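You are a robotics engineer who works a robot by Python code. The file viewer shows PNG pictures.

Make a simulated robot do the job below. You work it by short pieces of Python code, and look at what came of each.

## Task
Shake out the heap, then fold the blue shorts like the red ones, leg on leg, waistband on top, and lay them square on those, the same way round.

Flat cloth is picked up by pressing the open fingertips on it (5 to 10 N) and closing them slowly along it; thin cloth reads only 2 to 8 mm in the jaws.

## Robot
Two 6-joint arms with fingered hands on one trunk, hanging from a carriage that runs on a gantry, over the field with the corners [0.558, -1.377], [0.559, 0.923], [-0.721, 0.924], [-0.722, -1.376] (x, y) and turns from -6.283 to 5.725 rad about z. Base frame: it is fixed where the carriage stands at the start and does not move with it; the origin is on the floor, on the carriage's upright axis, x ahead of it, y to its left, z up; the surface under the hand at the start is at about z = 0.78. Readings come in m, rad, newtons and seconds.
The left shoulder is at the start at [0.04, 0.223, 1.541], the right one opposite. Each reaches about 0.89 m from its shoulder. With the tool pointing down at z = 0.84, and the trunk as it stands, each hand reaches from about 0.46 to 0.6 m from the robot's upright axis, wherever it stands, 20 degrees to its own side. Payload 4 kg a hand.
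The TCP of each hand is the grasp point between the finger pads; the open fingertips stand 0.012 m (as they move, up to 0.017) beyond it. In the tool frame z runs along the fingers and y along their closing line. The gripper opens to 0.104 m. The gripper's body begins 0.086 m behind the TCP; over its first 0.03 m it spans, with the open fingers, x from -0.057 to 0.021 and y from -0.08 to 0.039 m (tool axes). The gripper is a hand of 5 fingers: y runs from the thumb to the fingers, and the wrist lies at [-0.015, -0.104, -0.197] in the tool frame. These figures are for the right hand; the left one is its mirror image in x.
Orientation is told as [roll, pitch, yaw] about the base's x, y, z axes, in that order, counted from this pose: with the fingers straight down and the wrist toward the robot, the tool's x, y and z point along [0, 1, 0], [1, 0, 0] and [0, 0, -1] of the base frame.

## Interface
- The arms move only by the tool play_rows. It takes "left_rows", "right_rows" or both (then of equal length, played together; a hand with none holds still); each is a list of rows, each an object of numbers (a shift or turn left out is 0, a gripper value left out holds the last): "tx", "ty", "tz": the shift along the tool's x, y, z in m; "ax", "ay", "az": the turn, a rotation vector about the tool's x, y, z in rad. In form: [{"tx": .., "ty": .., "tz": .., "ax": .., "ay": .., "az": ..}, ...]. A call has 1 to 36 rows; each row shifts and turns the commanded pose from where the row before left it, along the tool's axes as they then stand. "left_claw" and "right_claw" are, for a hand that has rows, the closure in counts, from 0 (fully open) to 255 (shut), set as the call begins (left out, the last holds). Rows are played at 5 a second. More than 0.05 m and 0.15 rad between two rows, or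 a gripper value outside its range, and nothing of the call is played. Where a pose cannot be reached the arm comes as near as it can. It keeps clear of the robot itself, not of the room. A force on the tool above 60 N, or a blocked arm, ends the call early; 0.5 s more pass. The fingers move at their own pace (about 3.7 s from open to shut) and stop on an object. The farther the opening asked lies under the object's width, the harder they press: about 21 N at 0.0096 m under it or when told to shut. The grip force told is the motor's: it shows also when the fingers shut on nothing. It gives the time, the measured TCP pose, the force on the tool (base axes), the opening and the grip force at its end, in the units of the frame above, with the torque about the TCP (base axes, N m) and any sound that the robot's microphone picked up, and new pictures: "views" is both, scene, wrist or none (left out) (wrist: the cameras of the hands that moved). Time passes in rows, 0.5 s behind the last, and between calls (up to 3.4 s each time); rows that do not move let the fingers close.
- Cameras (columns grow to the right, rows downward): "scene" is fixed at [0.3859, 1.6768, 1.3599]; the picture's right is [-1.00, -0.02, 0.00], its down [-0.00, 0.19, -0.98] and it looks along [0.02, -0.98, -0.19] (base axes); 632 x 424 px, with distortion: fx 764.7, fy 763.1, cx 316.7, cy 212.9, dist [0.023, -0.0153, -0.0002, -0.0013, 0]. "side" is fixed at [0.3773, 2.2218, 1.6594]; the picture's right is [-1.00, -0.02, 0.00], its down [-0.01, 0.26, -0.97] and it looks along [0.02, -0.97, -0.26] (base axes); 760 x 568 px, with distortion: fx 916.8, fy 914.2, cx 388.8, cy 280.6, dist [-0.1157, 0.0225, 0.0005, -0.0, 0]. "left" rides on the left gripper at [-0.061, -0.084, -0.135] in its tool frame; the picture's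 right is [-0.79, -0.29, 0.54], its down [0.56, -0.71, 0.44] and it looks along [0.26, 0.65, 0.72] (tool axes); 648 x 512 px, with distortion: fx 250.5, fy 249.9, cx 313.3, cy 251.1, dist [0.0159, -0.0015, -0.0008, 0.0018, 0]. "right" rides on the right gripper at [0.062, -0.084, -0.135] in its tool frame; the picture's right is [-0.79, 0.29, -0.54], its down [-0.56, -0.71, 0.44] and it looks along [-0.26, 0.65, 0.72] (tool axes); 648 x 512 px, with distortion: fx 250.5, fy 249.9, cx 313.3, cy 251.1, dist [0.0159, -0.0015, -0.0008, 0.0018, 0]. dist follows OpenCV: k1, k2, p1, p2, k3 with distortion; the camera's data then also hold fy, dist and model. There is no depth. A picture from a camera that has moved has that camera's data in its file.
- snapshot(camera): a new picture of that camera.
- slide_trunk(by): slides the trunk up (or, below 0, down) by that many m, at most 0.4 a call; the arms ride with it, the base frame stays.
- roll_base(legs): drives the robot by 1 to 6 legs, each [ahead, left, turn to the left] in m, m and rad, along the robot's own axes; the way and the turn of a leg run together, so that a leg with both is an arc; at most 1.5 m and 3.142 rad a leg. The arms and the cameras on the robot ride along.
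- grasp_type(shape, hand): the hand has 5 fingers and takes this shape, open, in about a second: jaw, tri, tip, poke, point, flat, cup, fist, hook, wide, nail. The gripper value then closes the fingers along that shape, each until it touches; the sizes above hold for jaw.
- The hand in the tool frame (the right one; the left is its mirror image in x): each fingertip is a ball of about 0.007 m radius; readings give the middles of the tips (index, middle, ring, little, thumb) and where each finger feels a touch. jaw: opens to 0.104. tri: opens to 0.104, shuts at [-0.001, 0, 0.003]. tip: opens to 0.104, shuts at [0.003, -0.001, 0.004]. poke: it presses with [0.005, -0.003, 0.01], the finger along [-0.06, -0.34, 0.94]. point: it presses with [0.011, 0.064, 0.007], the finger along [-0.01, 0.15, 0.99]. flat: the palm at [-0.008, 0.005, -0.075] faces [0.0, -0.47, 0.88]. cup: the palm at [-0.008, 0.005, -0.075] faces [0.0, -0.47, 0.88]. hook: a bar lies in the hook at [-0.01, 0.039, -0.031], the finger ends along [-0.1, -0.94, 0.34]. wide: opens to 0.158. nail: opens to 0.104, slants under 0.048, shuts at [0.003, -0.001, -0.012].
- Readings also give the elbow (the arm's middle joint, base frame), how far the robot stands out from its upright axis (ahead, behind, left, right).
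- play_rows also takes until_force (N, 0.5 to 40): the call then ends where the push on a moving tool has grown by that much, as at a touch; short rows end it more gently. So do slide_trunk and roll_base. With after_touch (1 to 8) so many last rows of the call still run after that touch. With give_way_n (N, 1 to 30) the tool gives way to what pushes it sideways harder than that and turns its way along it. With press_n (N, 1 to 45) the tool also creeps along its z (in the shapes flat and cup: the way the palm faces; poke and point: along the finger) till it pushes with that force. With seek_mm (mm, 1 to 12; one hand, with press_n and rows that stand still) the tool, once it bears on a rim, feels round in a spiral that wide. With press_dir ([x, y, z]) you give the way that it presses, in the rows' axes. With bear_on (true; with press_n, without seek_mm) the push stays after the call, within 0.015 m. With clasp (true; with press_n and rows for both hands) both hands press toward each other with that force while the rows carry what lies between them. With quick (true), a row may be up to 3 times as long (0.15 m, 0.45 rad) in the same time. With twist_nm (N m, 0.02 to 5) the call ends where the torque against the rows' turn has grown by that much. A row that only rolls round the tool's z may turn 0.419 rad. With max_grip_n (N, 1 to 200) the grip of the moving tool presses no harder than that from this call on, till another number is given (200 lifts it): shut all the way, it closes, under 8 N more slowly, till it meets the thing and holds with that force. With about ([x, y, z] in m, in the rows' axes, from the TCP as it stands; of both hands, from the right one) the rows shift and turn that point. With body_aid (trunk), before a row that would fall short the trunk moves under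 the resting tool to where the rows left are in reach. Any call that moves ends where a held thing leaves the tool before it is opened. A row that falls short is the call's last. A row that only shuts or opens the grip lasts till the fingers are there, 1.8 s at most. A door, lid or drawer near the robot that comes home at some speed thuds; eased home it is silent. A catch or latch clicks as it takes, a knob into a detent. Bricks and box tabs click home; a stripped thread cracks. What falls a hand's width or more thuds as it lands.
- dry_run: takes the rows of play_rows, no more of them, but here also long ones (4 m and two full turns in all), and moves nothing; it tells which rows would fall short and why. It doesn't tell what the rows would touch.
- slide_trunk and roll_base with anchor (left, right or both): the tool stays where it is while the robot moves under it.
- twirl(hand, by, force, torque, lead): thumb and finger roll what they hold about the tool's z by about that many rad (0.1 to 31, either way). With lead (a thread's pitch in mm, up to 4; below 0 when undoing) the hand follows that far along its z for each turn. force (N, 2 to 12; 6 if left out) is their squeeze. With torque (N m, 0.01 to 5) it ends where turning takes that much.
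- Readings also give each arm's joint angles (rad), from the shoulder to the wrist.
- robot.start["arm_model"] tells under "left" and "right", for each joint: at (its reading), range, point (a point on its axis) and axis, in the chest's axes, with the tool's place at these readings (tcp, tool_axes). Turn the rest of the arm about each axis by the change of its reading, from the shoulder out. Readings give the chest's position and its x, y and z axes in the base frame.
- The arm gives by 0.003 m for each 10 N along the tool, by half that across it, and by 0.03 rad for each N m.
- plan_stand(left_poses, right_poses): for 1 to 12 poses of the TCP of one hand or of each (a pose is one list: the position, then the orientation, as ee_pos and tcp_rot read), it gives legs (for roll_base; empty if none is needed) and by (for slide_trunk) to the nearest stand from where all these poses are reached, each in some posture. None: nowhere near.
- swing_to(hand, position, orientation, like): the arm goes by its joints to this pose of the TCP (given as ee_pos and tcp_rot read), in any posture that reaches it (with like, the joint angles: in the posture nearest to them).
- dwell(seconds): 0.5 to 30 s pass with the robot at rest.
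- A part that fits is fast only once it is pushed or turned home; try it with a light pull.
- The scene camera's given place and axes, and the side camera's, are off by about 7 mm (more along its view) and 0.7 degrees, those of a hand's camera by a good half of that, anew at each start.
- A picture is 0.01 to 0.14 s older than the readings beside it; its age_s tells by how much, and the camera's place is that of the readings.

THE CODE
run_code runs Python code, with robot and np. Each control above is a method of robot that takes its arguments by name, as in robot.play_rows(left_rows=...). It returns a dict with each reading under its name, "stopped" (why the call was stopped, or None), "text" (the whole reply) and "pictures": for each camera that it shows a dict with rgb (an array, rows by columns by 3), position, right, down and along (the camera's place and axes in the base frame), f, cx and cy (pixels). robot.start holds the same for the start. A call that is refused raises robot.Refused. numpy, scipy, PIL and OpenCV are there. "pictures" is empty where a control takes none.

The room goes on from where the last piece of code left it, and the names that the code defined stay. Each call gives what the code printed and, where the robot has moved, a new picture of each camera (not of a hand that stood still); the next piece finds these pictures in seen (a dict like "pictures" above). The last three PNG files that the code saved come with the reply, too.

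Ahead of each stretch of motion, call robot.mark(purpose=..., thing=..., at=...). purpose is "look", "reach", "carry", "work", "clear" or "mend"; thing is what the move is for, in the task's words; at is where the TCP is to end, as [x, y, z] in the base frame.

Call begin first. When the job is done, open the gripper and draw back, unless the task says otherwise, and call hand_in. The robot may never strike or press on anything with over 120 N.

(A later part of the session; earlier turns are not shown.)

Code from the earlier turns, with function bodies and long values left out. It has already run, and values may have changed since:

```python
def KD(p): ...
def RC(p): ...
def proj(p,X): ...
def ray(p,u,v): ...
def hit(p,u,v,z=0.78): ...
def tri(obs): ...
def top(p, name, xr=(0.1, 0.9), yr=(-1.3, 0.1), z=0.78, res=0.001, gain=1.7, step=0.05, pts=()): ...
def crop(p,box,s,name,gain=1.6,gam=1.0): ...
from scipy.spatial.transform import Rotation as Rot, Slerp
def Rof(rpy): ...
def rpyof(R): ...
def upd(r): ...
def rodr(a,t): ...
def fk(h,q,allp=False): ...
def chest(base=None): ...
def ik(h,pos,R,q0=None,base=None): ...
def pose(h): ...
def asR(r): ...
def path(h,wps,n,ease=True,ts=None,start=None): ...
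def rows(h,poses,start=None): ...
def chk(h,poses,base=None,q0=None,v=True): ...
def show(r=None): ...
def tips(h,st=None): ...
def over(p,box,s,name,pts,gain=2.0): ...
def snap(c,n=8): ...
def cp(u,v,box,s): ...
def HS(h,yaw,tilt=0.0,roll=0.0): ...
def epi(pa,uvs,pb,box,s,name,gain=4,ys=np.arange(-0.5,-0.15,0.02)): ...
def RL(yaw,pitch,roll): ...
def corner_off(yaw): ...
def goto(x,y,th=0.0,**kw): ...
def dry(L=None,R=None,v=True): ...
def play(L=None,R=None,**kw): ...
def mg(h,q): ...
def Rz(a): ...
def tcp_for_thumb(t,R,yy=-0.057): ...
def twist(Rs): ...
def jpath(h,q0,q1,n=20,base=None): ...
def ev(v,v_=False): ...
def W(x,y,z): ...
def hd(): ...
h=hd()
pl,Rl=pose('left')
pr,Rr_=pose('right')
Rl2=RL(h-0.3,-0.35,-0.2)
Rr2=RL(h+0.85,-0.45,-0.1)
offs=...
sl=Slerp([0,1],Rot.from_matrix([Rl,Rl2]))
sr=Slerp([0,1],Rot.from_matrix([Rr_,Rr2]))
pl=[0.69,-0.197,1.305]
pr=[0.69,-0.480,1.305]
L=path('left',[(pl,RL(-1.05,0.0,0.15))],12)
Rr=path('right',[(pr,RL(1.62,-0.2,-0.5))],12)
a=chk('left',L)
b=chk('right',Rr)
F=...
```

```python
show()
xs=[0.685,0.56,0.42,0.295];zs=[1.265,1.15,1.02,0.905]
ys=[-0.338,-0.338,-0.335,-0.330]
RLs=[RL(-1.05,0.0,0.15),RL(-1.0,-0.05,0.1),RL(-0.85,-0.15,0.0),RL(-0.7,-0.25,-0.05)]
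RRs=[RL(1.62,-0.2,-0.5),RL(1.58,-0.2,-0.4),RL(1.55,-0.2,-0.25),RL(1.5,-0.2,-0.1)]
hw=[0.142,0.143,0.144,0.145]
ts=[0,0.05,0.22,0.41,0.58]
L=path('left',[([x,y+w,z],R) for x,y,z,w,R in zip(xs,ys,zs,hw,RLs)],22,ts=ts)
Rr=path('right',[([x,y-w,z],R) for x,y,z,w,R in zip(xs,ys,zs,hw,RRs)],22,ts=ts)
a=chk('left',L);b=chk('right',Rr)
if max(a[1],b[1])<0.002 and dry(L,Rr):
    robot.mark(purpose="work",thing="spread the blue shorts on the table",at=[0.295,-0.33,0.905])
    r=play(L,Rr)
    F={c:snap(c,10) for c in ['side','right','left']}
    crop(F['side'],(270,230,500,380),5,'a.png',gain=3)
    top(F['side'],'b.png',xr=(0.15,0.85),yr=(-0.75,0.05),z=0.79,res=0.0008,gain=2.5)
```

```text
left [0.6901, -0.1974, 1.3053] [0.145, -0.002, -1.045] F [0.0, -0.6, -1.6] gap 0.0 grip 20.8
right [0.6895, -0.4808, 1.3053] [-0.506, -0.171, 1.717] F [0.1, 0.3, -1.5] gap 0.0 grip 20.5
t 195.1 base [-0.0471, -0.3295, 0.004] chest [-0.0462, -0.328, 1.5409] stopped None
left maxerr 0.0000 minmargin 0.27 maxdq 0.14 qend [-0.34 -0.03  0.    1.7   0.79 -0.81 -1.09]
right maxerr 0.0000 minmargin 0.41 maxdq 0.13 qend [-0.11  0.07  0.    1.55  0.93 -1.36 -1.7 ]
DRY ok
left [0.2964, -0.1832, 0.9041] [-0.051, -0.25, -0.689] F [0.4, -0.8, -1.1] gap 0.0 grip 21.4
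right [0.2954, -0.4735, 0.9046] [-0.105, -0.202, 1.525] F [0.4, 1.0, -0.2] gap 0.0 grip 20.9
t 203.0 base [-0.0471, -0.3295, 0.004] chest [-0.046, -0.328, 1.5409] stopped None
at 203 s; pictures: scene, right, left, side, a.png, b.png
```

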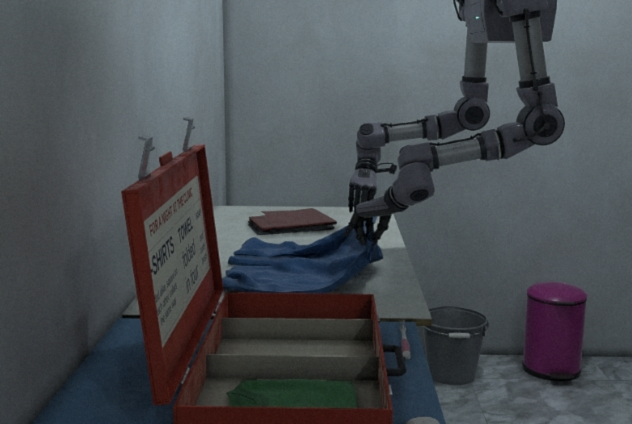

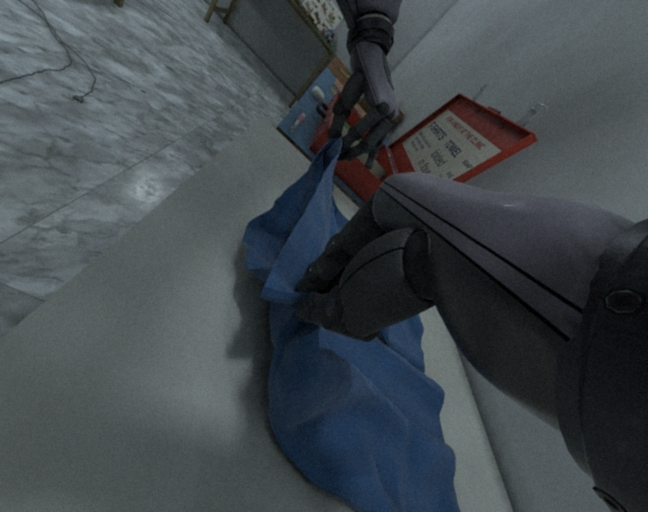

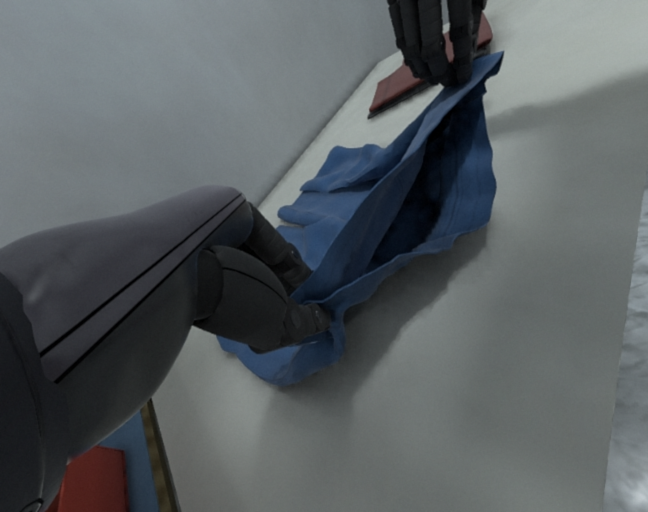

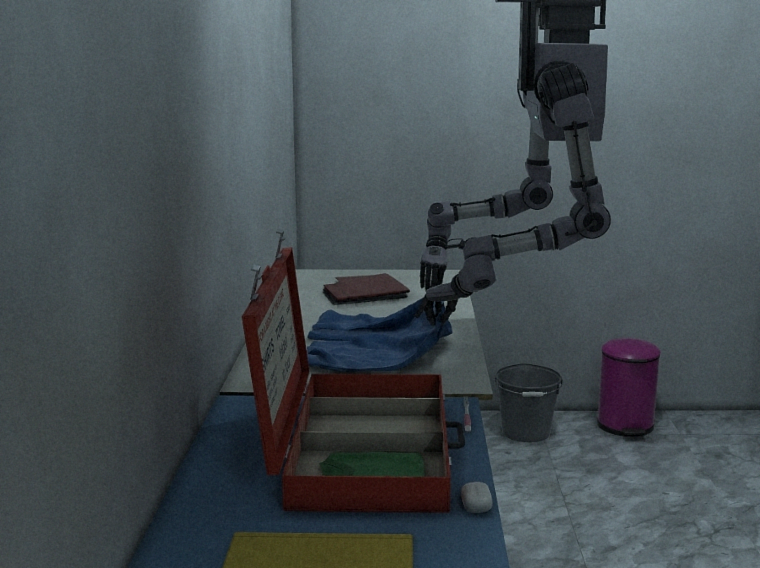

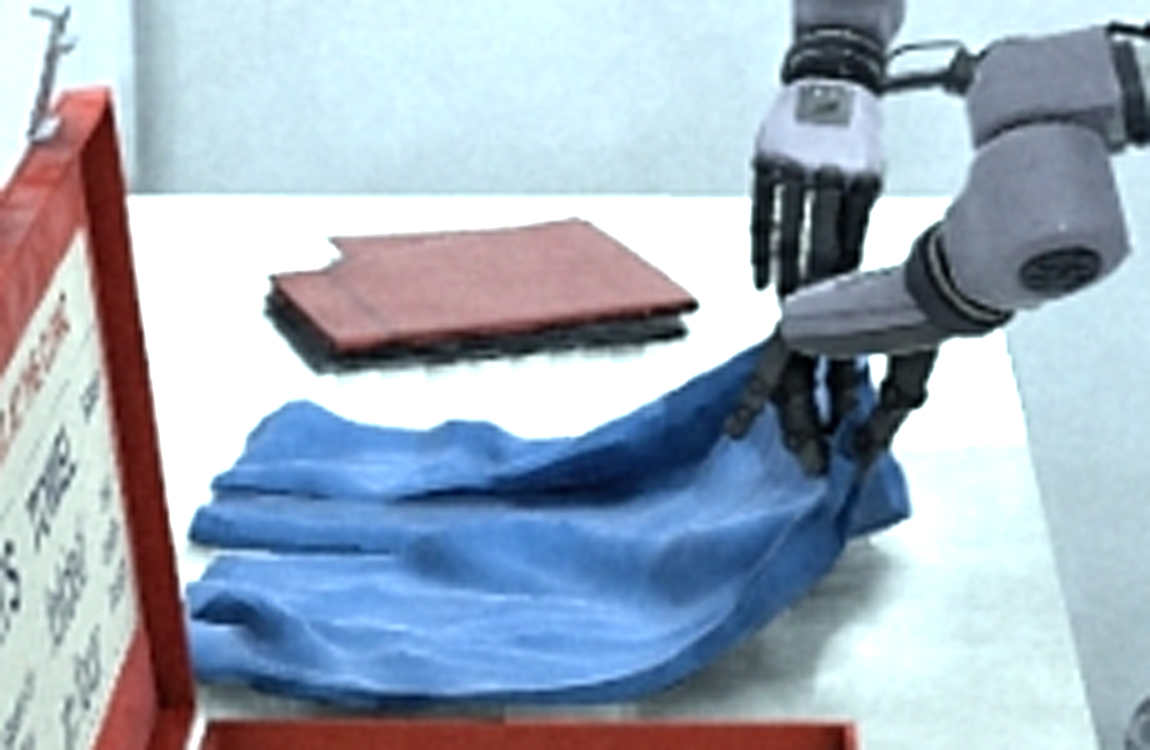

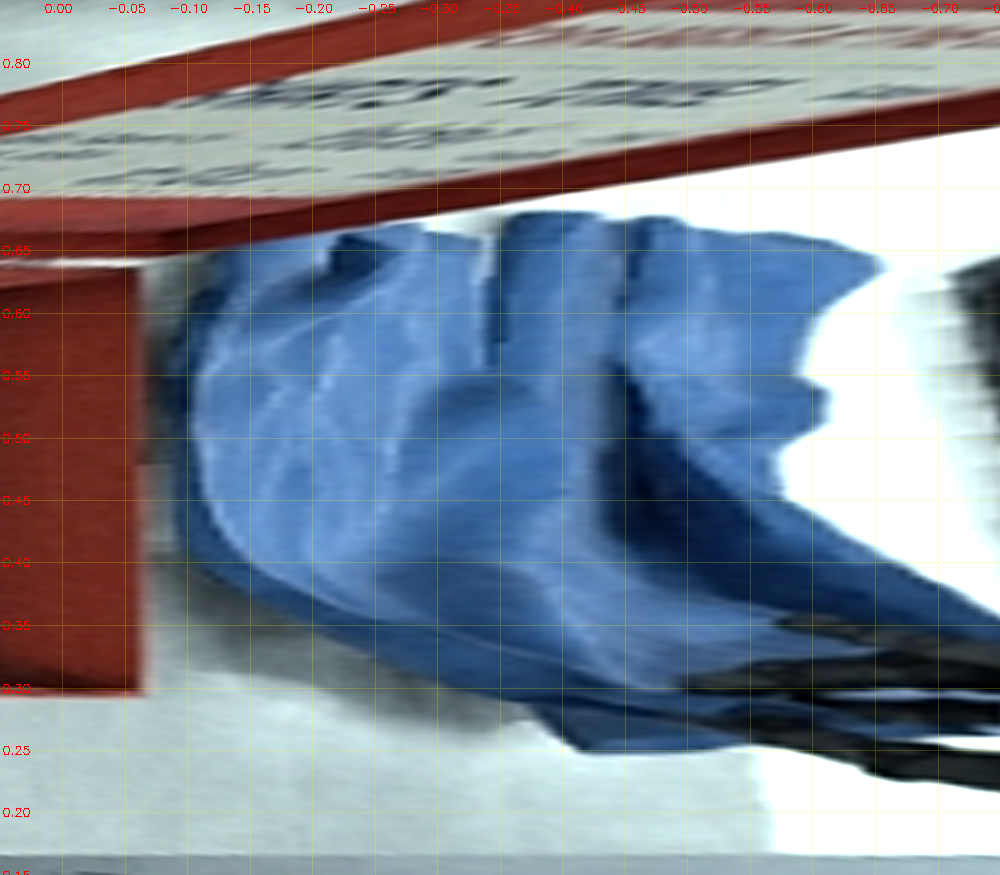

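```python
show()
import inspect
P={c:snap(c,4) for c in ['scene','side','left','right']}
top(P['side'],'t_side.png',(0.1,0.9),(-1.2,0.1),0.785,0.0015,1.3,0.1)
crop(P['left'],(0,0,648,512),2,'l.png',1.2)
crop(P['right'],(0,0,648,512),2,'r.png',1.2)
```

```text
left [0.2964, -0.1832, 0.9041] [-0.051, -0.25, -0.689] F [0.4, -0.8, -1.1] gap 0.0 grip 21.4
right [0.2954, -0.4735, 0.9046] [-0.105, -0.202, 1.525] F [0.4, 1.0, -0.2] gap 0.0 grip 20.9
t 203.0 base [-0.0471, -0.3295, 0.004] chest [-0.046, -0.328, 1.5409] stopped None
at 203 s; pictures: t_side.png, l.png, r.png
```

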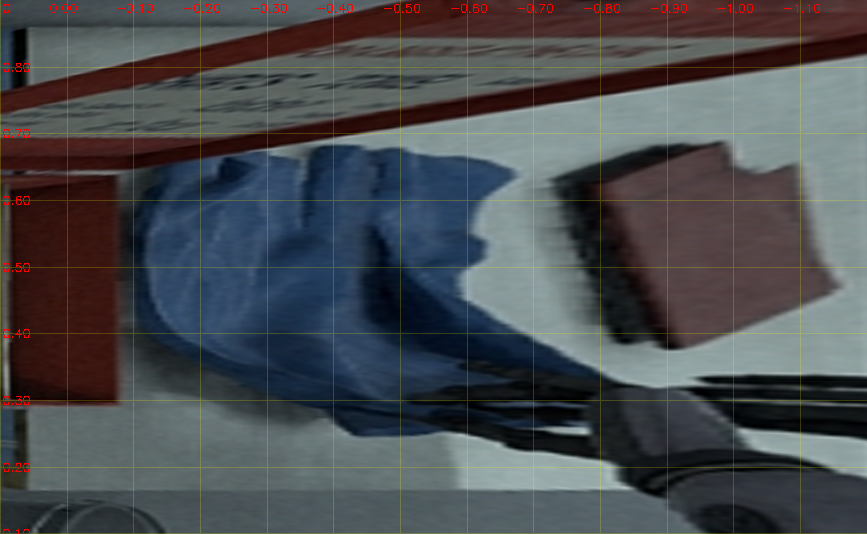

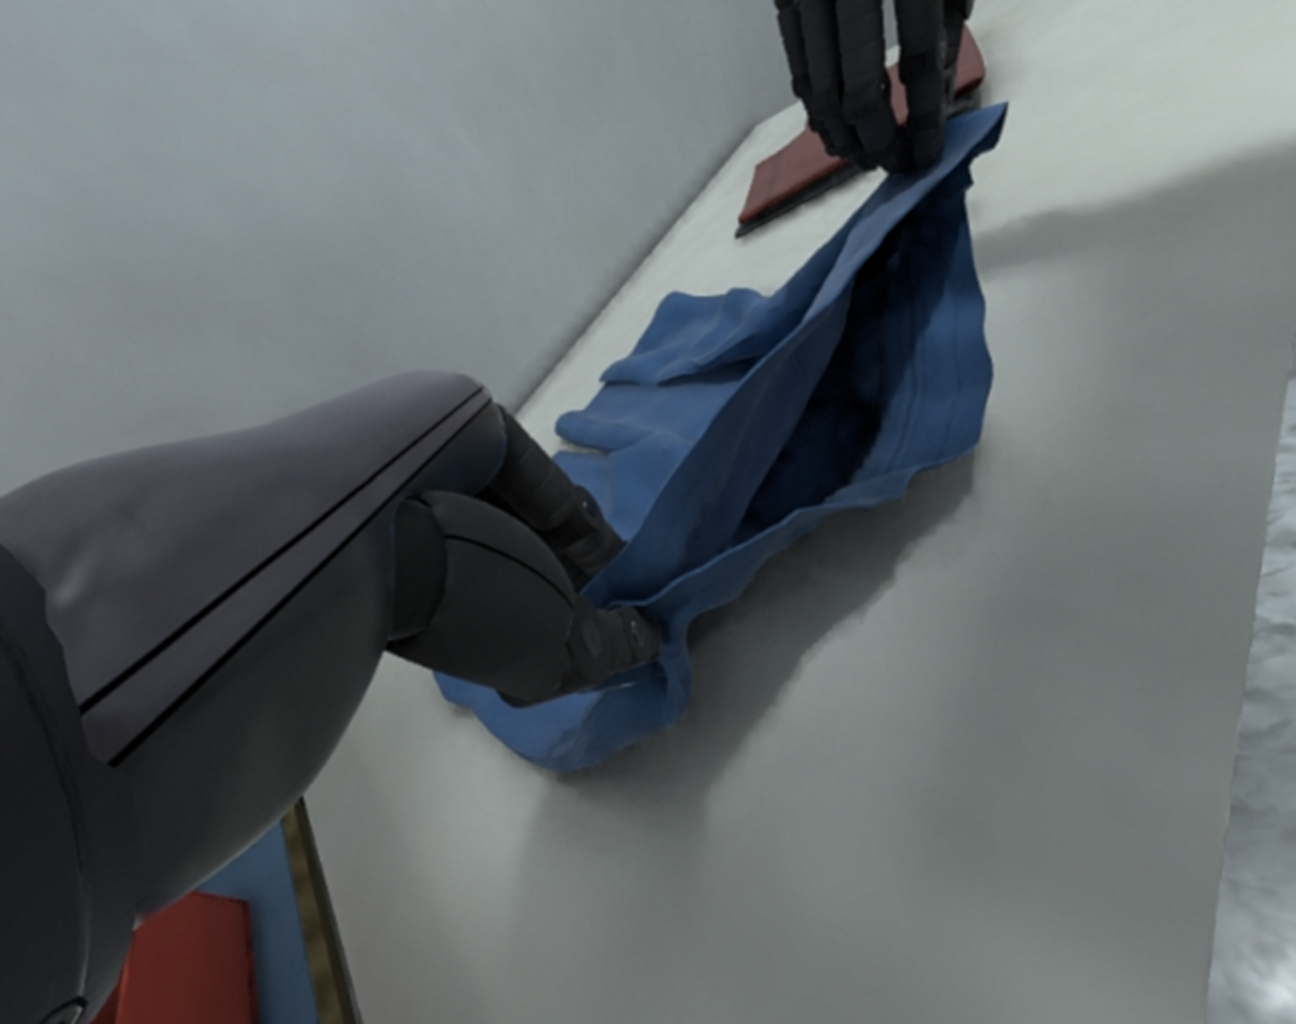

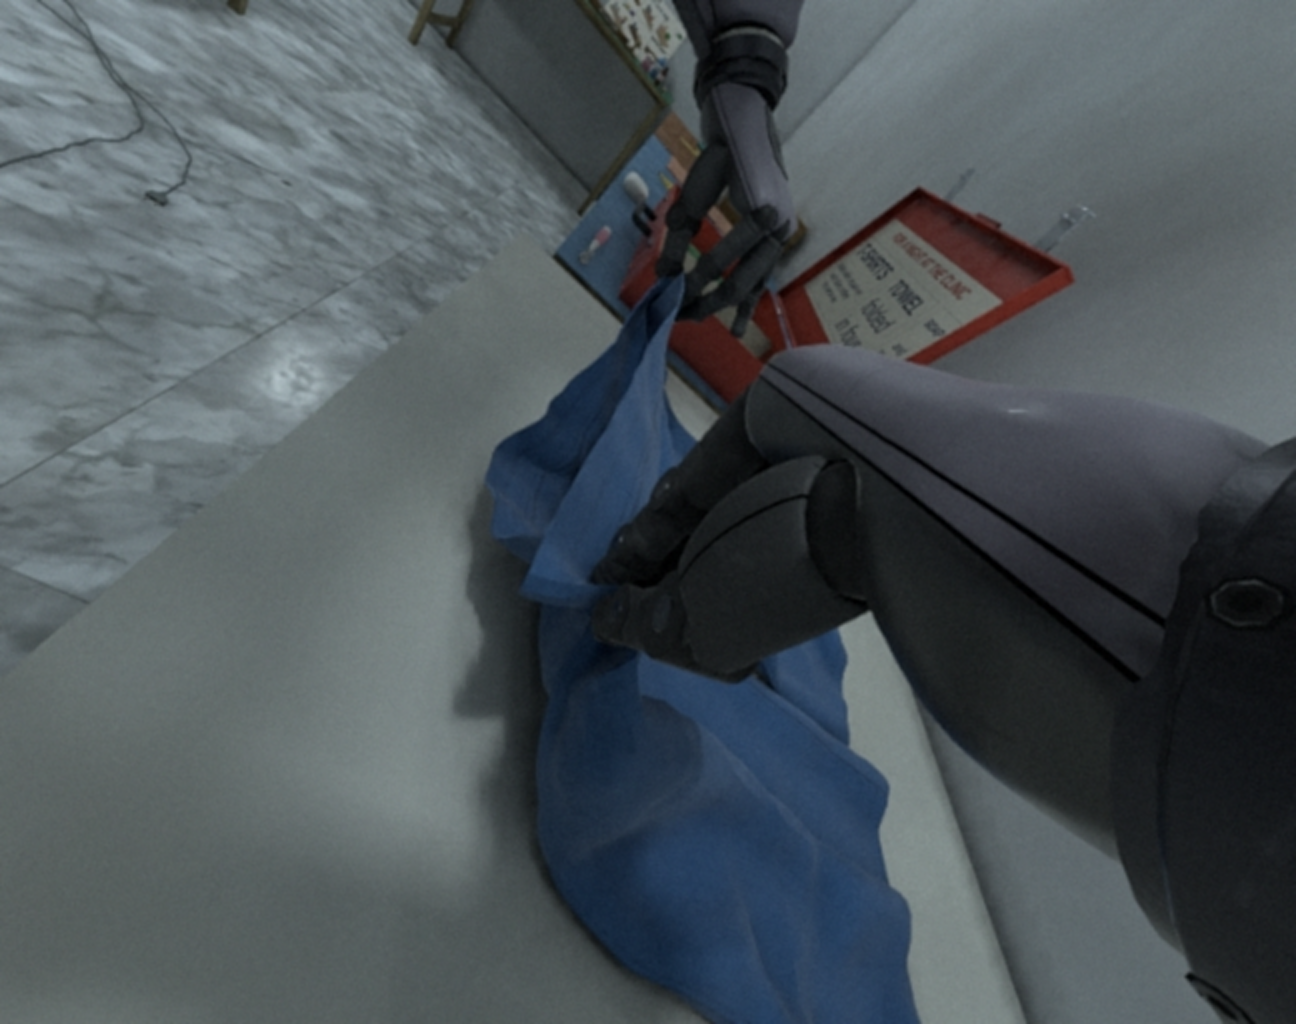

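```python
crop(P['scene'],(180,150,520,330),4,'a.png',1.3)
crop(P['side'],(260,200,600,380),4,'b.png',1.3)
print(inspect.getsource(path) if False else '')
print(tips('left'));print(tips('right'))
```

```text
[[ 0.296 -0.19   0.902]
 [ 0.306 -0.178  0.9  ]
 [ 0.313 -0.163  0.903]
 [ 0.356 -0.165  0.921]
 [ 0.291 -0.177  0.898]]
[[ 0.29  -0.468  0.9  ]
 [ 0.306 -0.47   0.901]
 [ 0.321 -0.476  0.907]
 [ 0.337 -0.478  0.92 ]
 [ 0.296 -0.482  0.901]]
at 203 s; pictures: a.png, b.png
```

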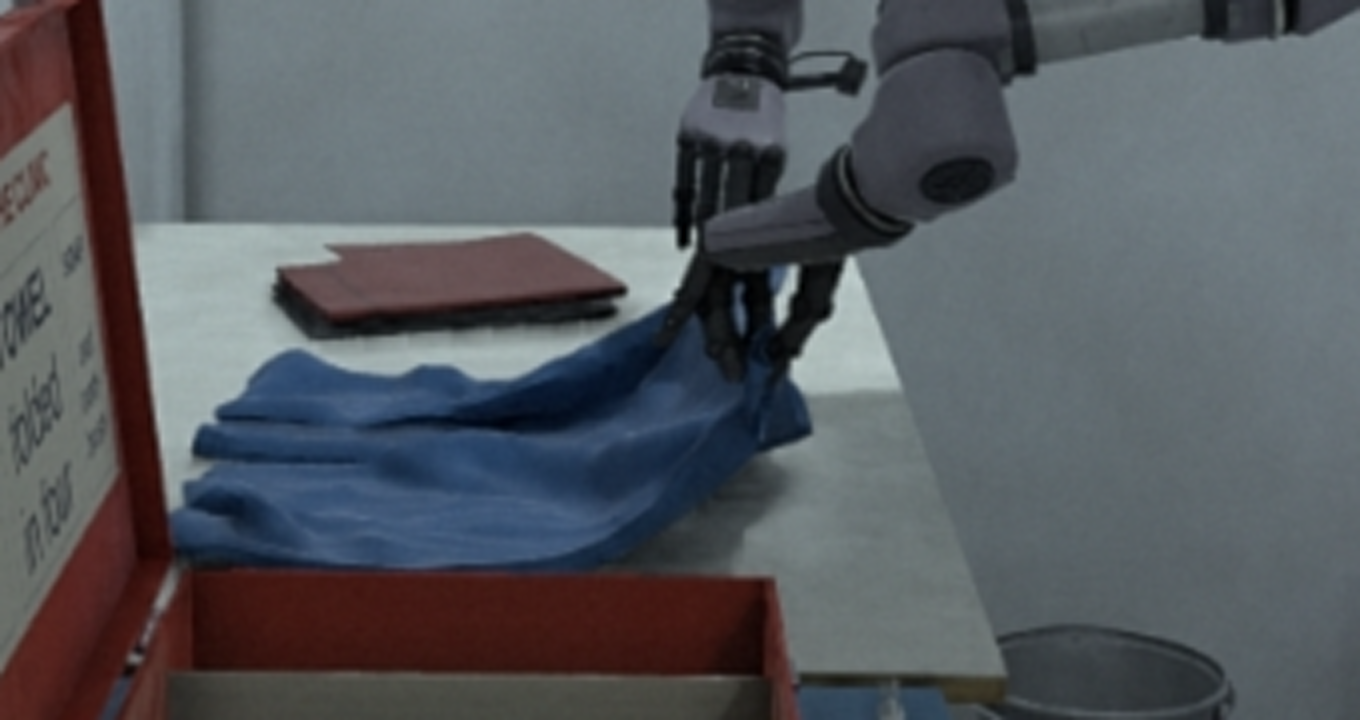

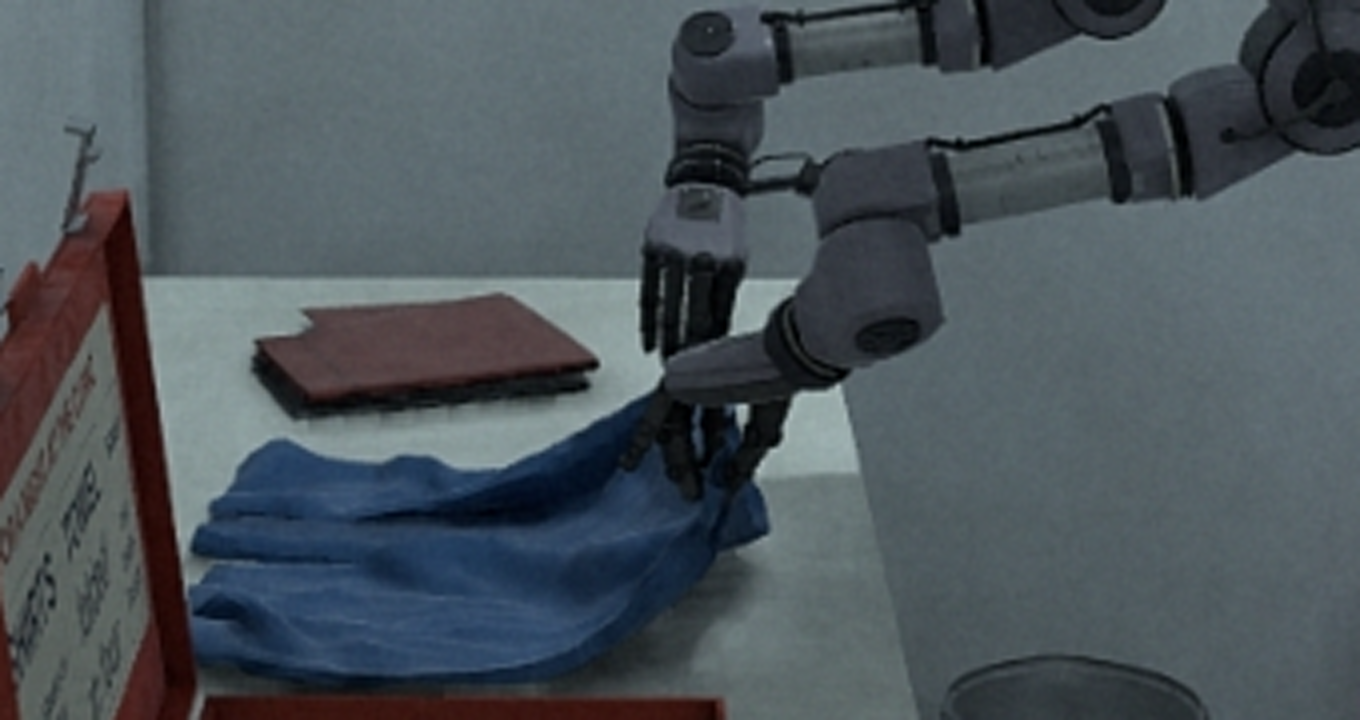

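```python
wl=[((0.268,-0.198,0.862),RL(-0.65,-0.35,-0.03)),((0.243,-0.187,0.824),RL(-0.6,-0.45,0)),((0.229,-0.168,0.804),RL(-0.6,-0.5,0))]
wr=[((0.267,-0.489,0.862),RL(1.52,-0.15,-0.08)),((0.243,-0.479,0.822),RL(1.54,-0.1,-0.05)),((0.229,-0.461,0.801),RL(1.55,-0.08,-0.03))]
PL=path('left',wl,14);PR=path('right',wr,14)
print(chk('left',PL));print(chk('right',PR))
print(dry(PL,PR))
```

```text
left maxerr 0.0000 minmargin 0.37 maxdq 0.17 qend [-0.29  0.15  0.    1.08  2.09 -0.67 -2.3 ]
(array([-0.293,  0.151,  0.   ,  1.084,  2.087, -0.666, -2.297]), np.float64(1.0224395006843602e-08), np.float64(0.37121558256783094))
right maxerr 0.0000 minmargin 0.37 maxdq 0.04 qend [-0.09 -0.03  0.    1.2   0.77 -1.18 -1.89]
(array([-0.092, -0.027,  0.   ,  1.195,  0.767, -1.184, -1.893]), np.float64(3.4414251942640377e-10), np.float64(0.37409884361873763))
DRY ok
True
at 203 s; pictures: scene, side
```

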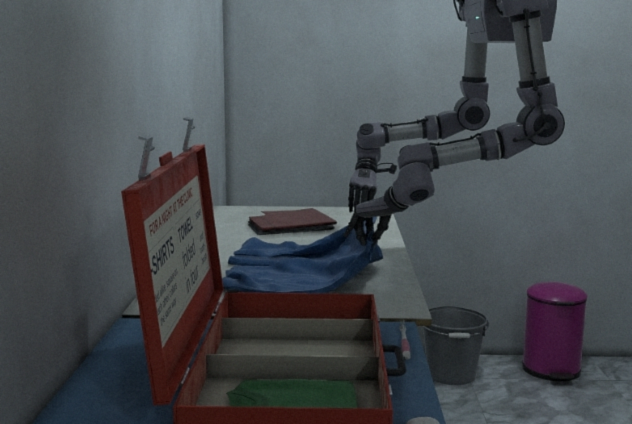

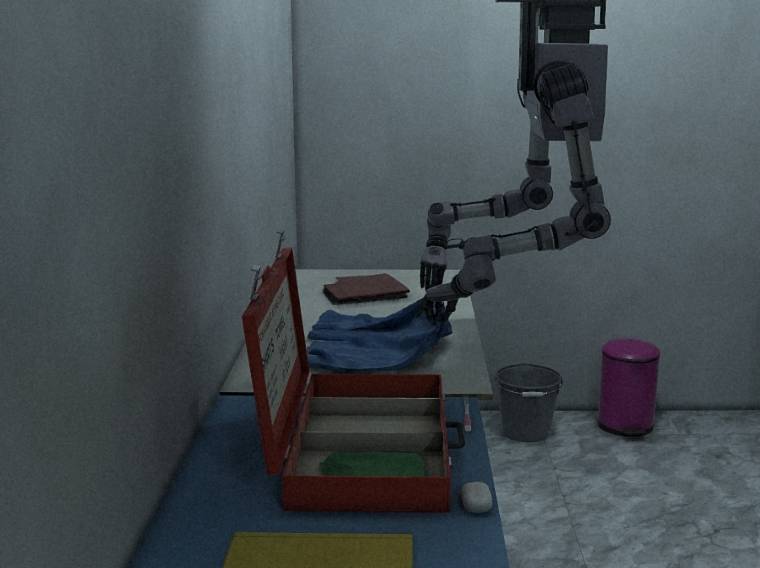

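```python
robot.mark(purpose='carry',thing='blue shorts',at=[0.229,-0.168,0.804])
r=play(PL,PR)
show()
P={c:snap(c,4) for c in ['scene','side','left','right']}
crop(P['scene'],(180,150,520,330),4,'a.png',1.3)
crop(P['left'],(0,0,648,512),2,'l.png',1.2)
crop(P['right'],(0,0,648,512),2,'r.png',1.2)
```

```text
left [0.2302, -0.1685, 0.804] [0.003, -0.503, -0.599] F [0.3, -2.1, -0.5] gap 0.0 grip 20.5
right [0.229, -0.4604, 0.8014] [-0.028, -0.079, 1.551] F [0.3, 1.6, 0.5] gap 0.0 grip 20.8
t 206.7 base [-0.0471, -0.3295, 0.004] chest [-0.046, -0.3281, 1.5409] stopped None
left [0.2302, -0.1685, 0.804] [0.003, -0.503, -0.599] F [0.3, -2.1, -0.5] gap 0.0 grip 20.5
right [0.229, -0.4604, 0.8014] [-0.028, -0.079, 1.551] F [0.3, 1.6, 0.5] gap 0.0 grip 20.8
t 206.7 base [-0.0471, -0.3295, 0.004] chest [-0.046, -0.3281, 1.5409] stopped None
at 207 s; pictures: scene, right, left, side, a.png, l.png, r.png
```

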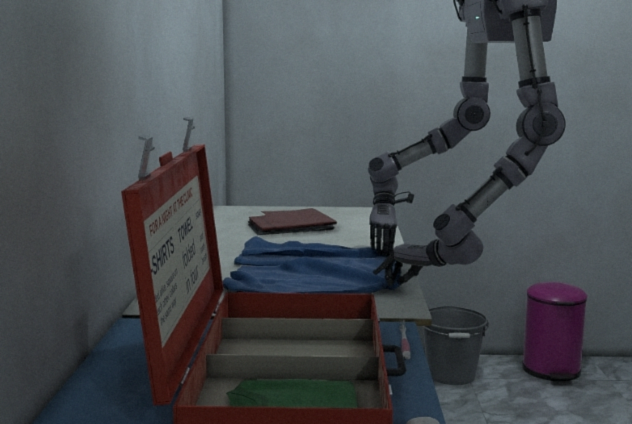

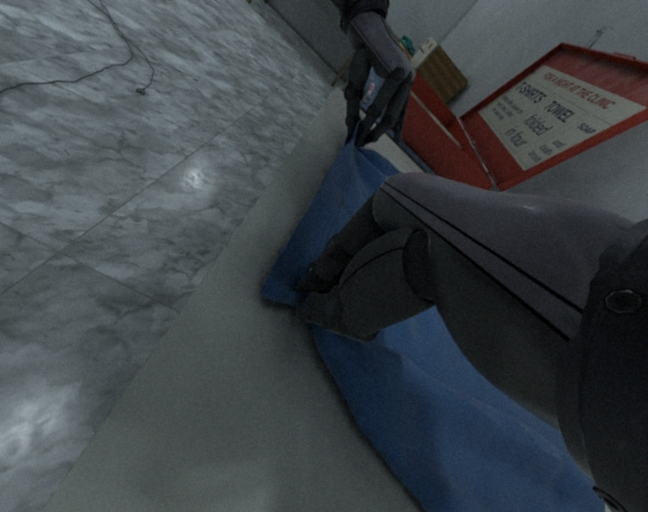

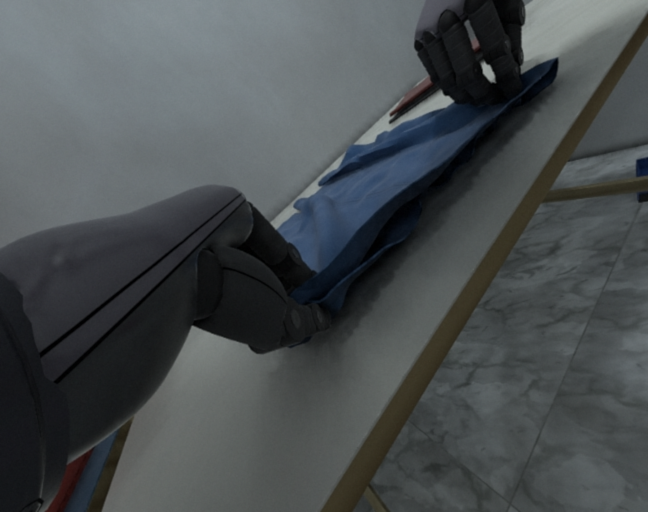

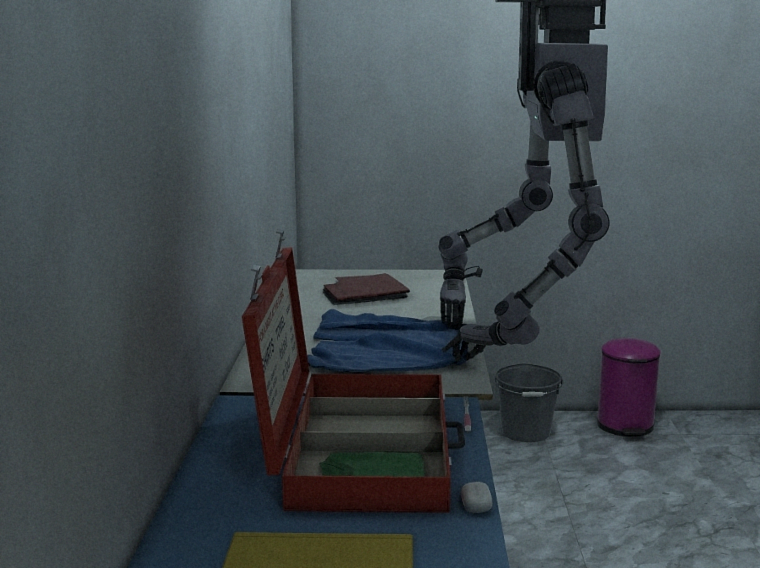

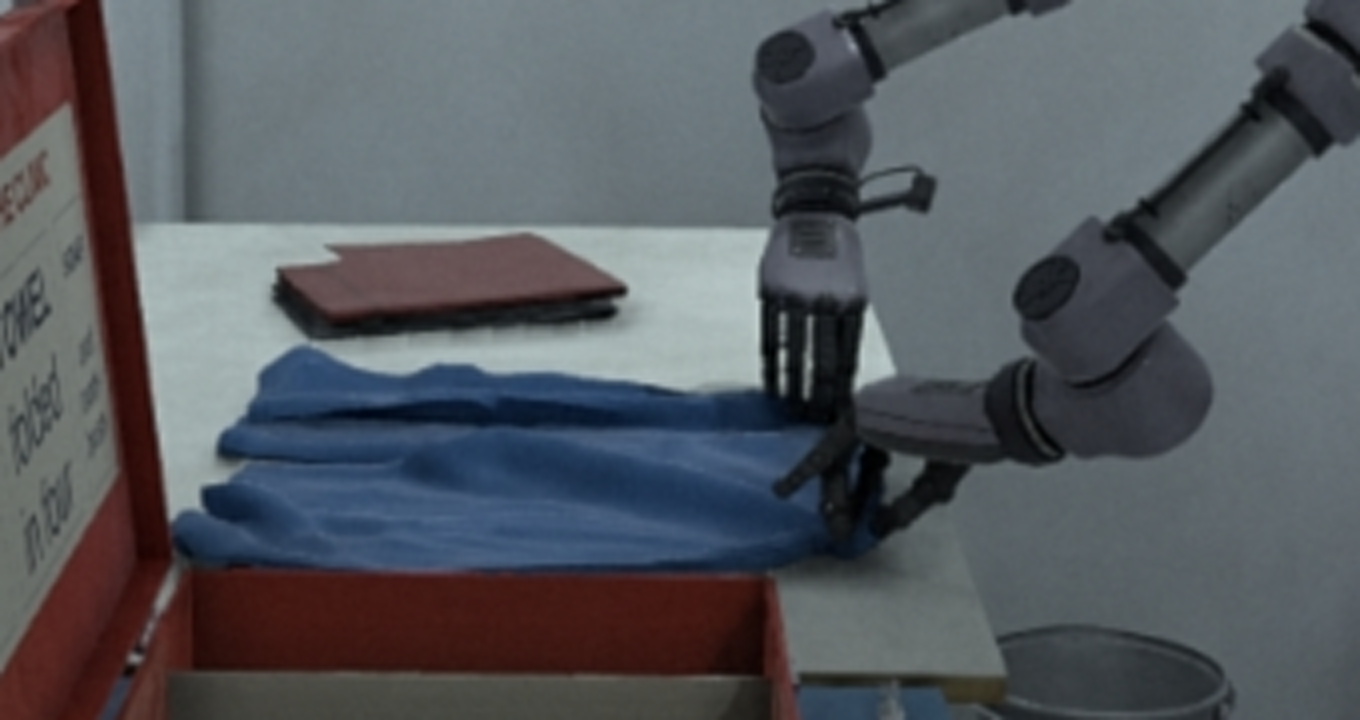

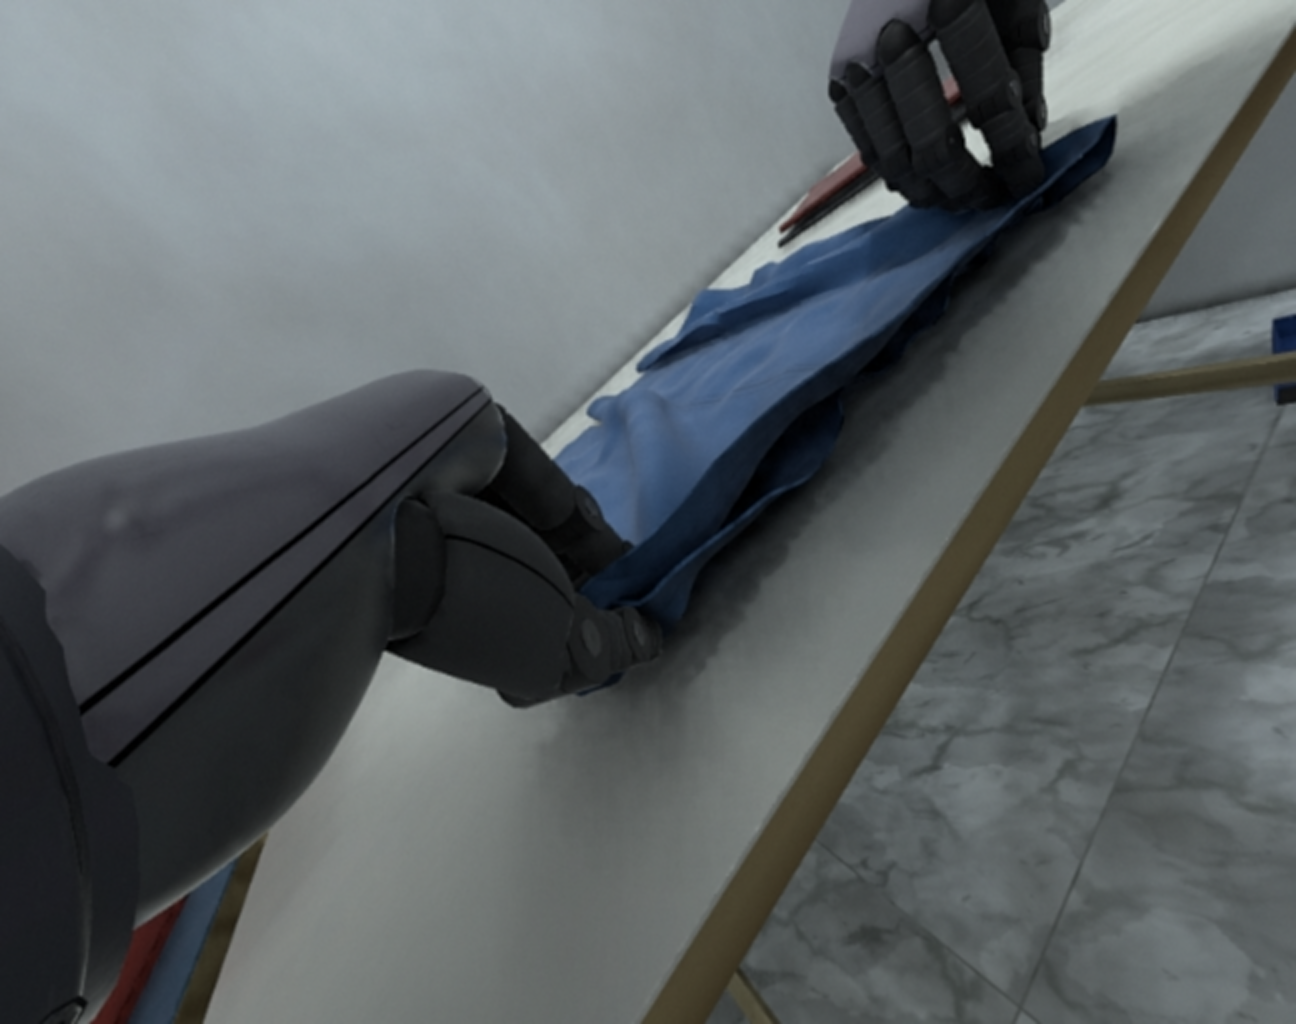

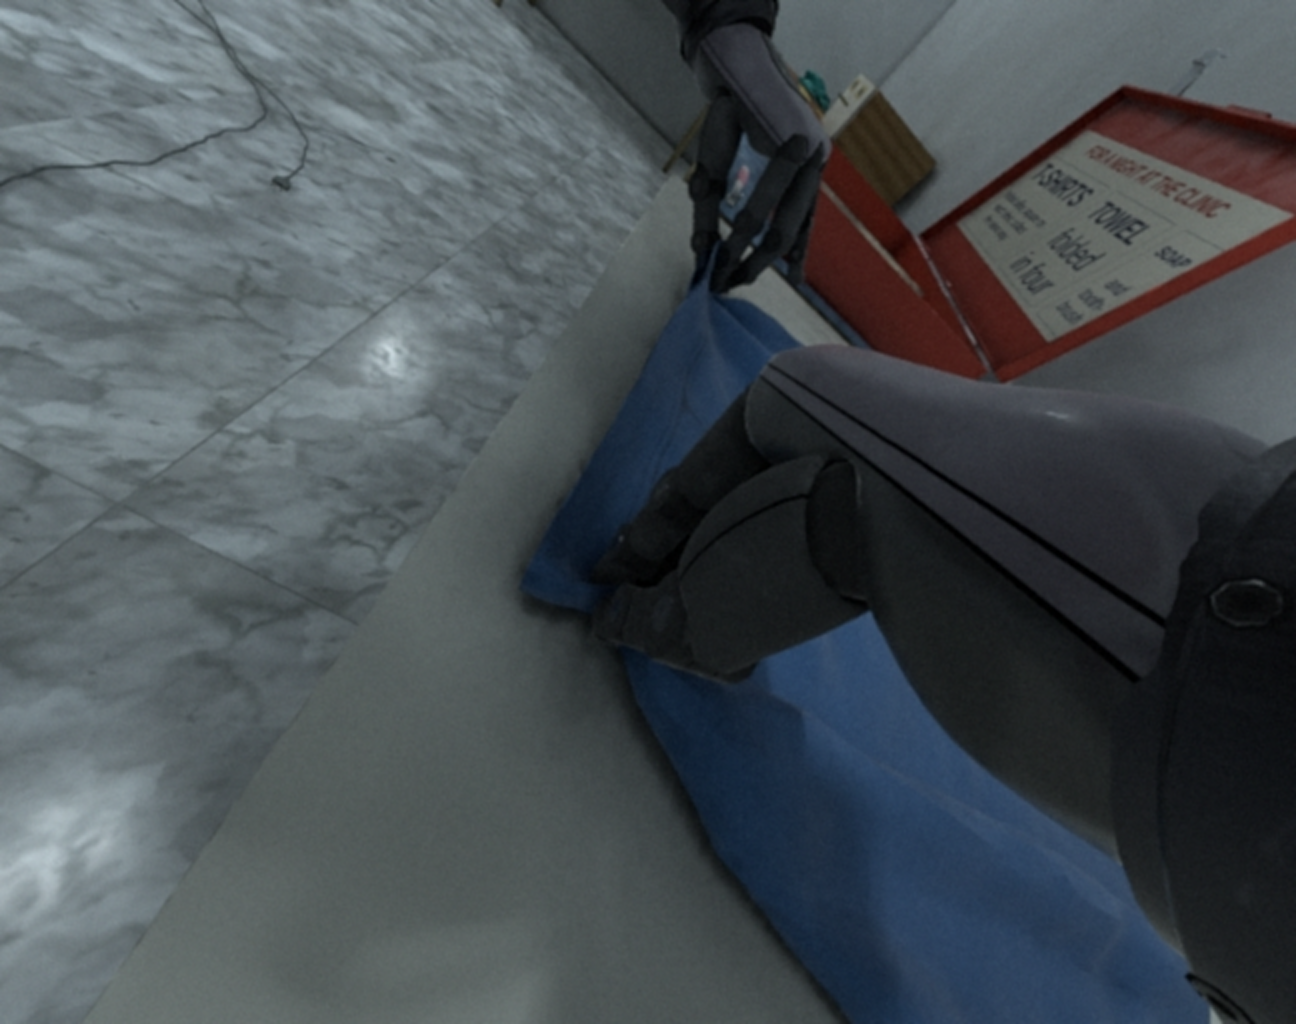

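```python
wl=[((0.224,-0.166,0.811),RL(-0.6,-0.48,0)),((0.207,-0.158,0.822),RL(-0.6,-0.42,0)),((0.205,-0.155,0.88),RL(-0.55,-0.3,0)),((0.27,-0.15,1.02),RL(-0.2,0.1,0))]
wr=[((0.229,-0.462,0.808),RL(1.55,-0.08,-0.03)),((0.229,-0.467,0.825),RL(1.55,-0.08,-0.03)),((0.235,-0.49,0.89),RL(1.35,-0.05,0)),((0.33,-0.60,1.02),RL(0.5,0.1,0))]
ts=[0.27,0.42,0.6,1.0]
try:
    PL=path('left',wl,24,ease=False,ts=ts);PR=path('right',wr,24,ease=False,ts=ts)
except Exception as e:
    print(e)
    ts=[0]+ts
    PL=path('left',wl,24,ease=False,ts=ts);PR=path('right',wr,24,ease=False,ts=ts)
for a,b in zip(PL,PR): print(np.round(a[0],3),np.round(b[0],3))
print(chk('left',PL));print(chk('right',PR))
print(dry(PL,PR))
```

```text
The length of `y` along `axis`=0 doesn't match the length of `x`
[ 0.23  -0.168  0.804] [ 0.229 -0.46   0.802]
[ 0.23  -0.168  0.805] [ 0.229 -0.461  0.802]
[ 0.229 -0.168  0.806] [ 0.229 -0.461  0.803]
[ 0.228 -0.167  0.807] [ 0.229 -0.461  0.804]
[ 0.226 -0.167  0.809] [ 0.229 -0.461  0.806]
[ 0.225 -0.166  0.81 ] [ 0.229 -0.462  0.807]
[ 0.222 -0.165  0.812] [ 0.229 -0.462  0.809]
[ 0.217 -0.163  0.814] [ 0.229 -0.463  0.813]
[ 0.211 -0.16   0.817] [ 0.229 -0.465  0.818]
[ 0.207 -0.158  0.822] [ 0.229 -0.467  0.824]
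[ 0.206 -0.157  0.829] [ 0.229 -0.47   0.834]
[ 0.206 -0.156  0.842] [ 0.23  -0.475  0.849]
[ 0.205 -0.156  0.858] [ 0.232 -0.481  0.867]
[ 0.205 -0.155  0.874] [ 0.234 -0.487  0.884]
[ 0.205 -0.155  0.888] [ 0.237 -0.494  0.899]
[ 0.207 -0.154  0.902] [ 0.241 -0.502  0.913]
[ 0.211 -0.153  0.917] [ 0.247 -0.511  0.927]
[ 0.216 -0.153  0.931] [ 0.255 -0.521  0.941]
[ 0.222 -0.152  0.945] [ 0.264 -0.532  0.954]
[ 0.23  -0.152  0.96 ] [ 0.275 -0.544  0.968]
[ 0.238 -0.151  0.975] [ 0.287 -0.557  0.981]
[ 0.248 -0.151  0.99 ] [ 0.3   -0.57   0.994]
[ 0.259 -0.15   1.005] [ 0.315 -0.585  1.007]
[ 0.27 -0.15  1.02] [ 0.33 -0.6   1.02]
left maxerr 0.0000 minmargin 0.04 maxdq 0.19 qend [-0.41 -0.36  0.    2.12 -0.12 -1.18 -0.42]
(array([-0.407, -0.364,  0.   ,  2.123, -0.12 , -1.18 , -0.422]), np.float64(1.4340586980385145e-07), np.float64(0.03707959414778633))
right maxerr 0.0000 minmargin 0.37 maxdq 0.12 qend [-0.23  0.18  0.    2.02  0.4  -1.28 -0.43]
(array([-0.228,  0.179,  0.   ,  2.017,  0.401, -1.283, -0.428]), np.float64(5.250186774308318e-08), np.float64(0.37202518269764917))
DRY ["left hand would fall short: row 20, 21, 22, 23, 24 (row 20: the arm would meet the robot's body; short by 0.006 m and 0.017 rad; the last pose is in reach with the trunk moved by -0.15 m; with body_aid the robot looks for a place from which the rows are in reach)"]
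False
at 207 s; pictures: scene, side
```

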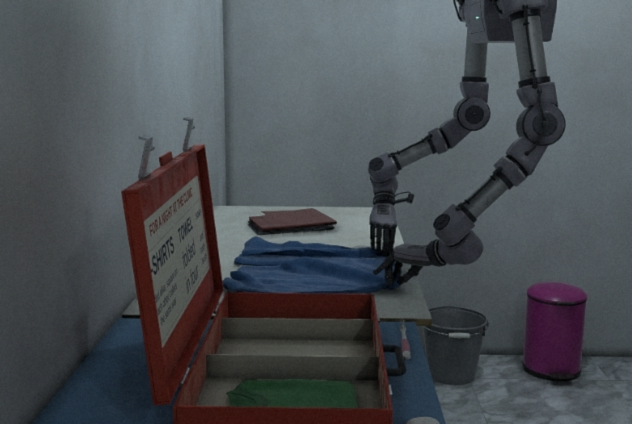

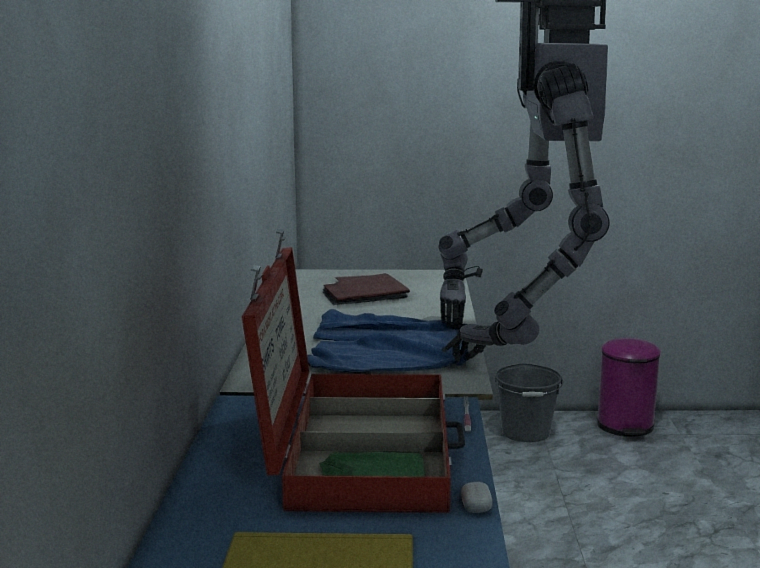

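```python
wl[-1]=((0.33,-0.11,1.0),RL(-0.55,0.0,0))
wl[-2]=((0.208,-0.15,0.88),RL(-0.6,-0.28,0))
ts=[0,0.27,0.42,0.6,1.0]
PL=path('left',wl,24,ease=False,ts=ts);PR=path('right',wr,24,ease=False,ts=ts)
chk('left',PL);chk('right',PR)
if dry(PL,PR):
    robot.mark(purpose='clear',thing='blue shorts',at=[0.33,-0.11,1.0])
    r=play(PL,PR,left_claw=60,right_claw=60)
    P={c:snap(c,4) for c in ['scene','side','left','right']}
    crop(P['scene'],(180,150,520,330),4,'a.png',1.3)
    top(P['left'],'tl.png',(0.1,0.8),(-0.8,0.05),0.785,0.001,1.3,0.05)
    top(P['right'],'tr.png',(0.1,0.8),(-0.8,0.05),0.785,0.001,1.3,0.05)
```

```text
left maxerr 0.0000 minmargin 0.40 maxdq 0.20 qend [-0.26  0.01  0.    1.98  0.36 -1.18 -0.59]
right maxerr 0.0000 minmargin 0.37 maxdq 0.12 qend [-0.23  0.18  0.    2.02  0.4  -1.28 -0.43]
DRY ok
left [0.3298, -0.1095, 1.0002] [0.0, 0.003, -0.555] F [0.0, 0.1, -0.5] gap 0.0813 grip 0.1
right [0.3289, -0.6013, 1.0201] [0.002, 0.101, 0.494] F [-0.1, 0.3, -0.1] gap 0.08 grip 0.1
t 212.1 base [-0.0471, -0.3294, 0.004] chest [-0.0461, -0.3279, 1.5409] stopped None
at 212 s; pictures: scene, right, left, side, a.png, tl.png, tr.png
```

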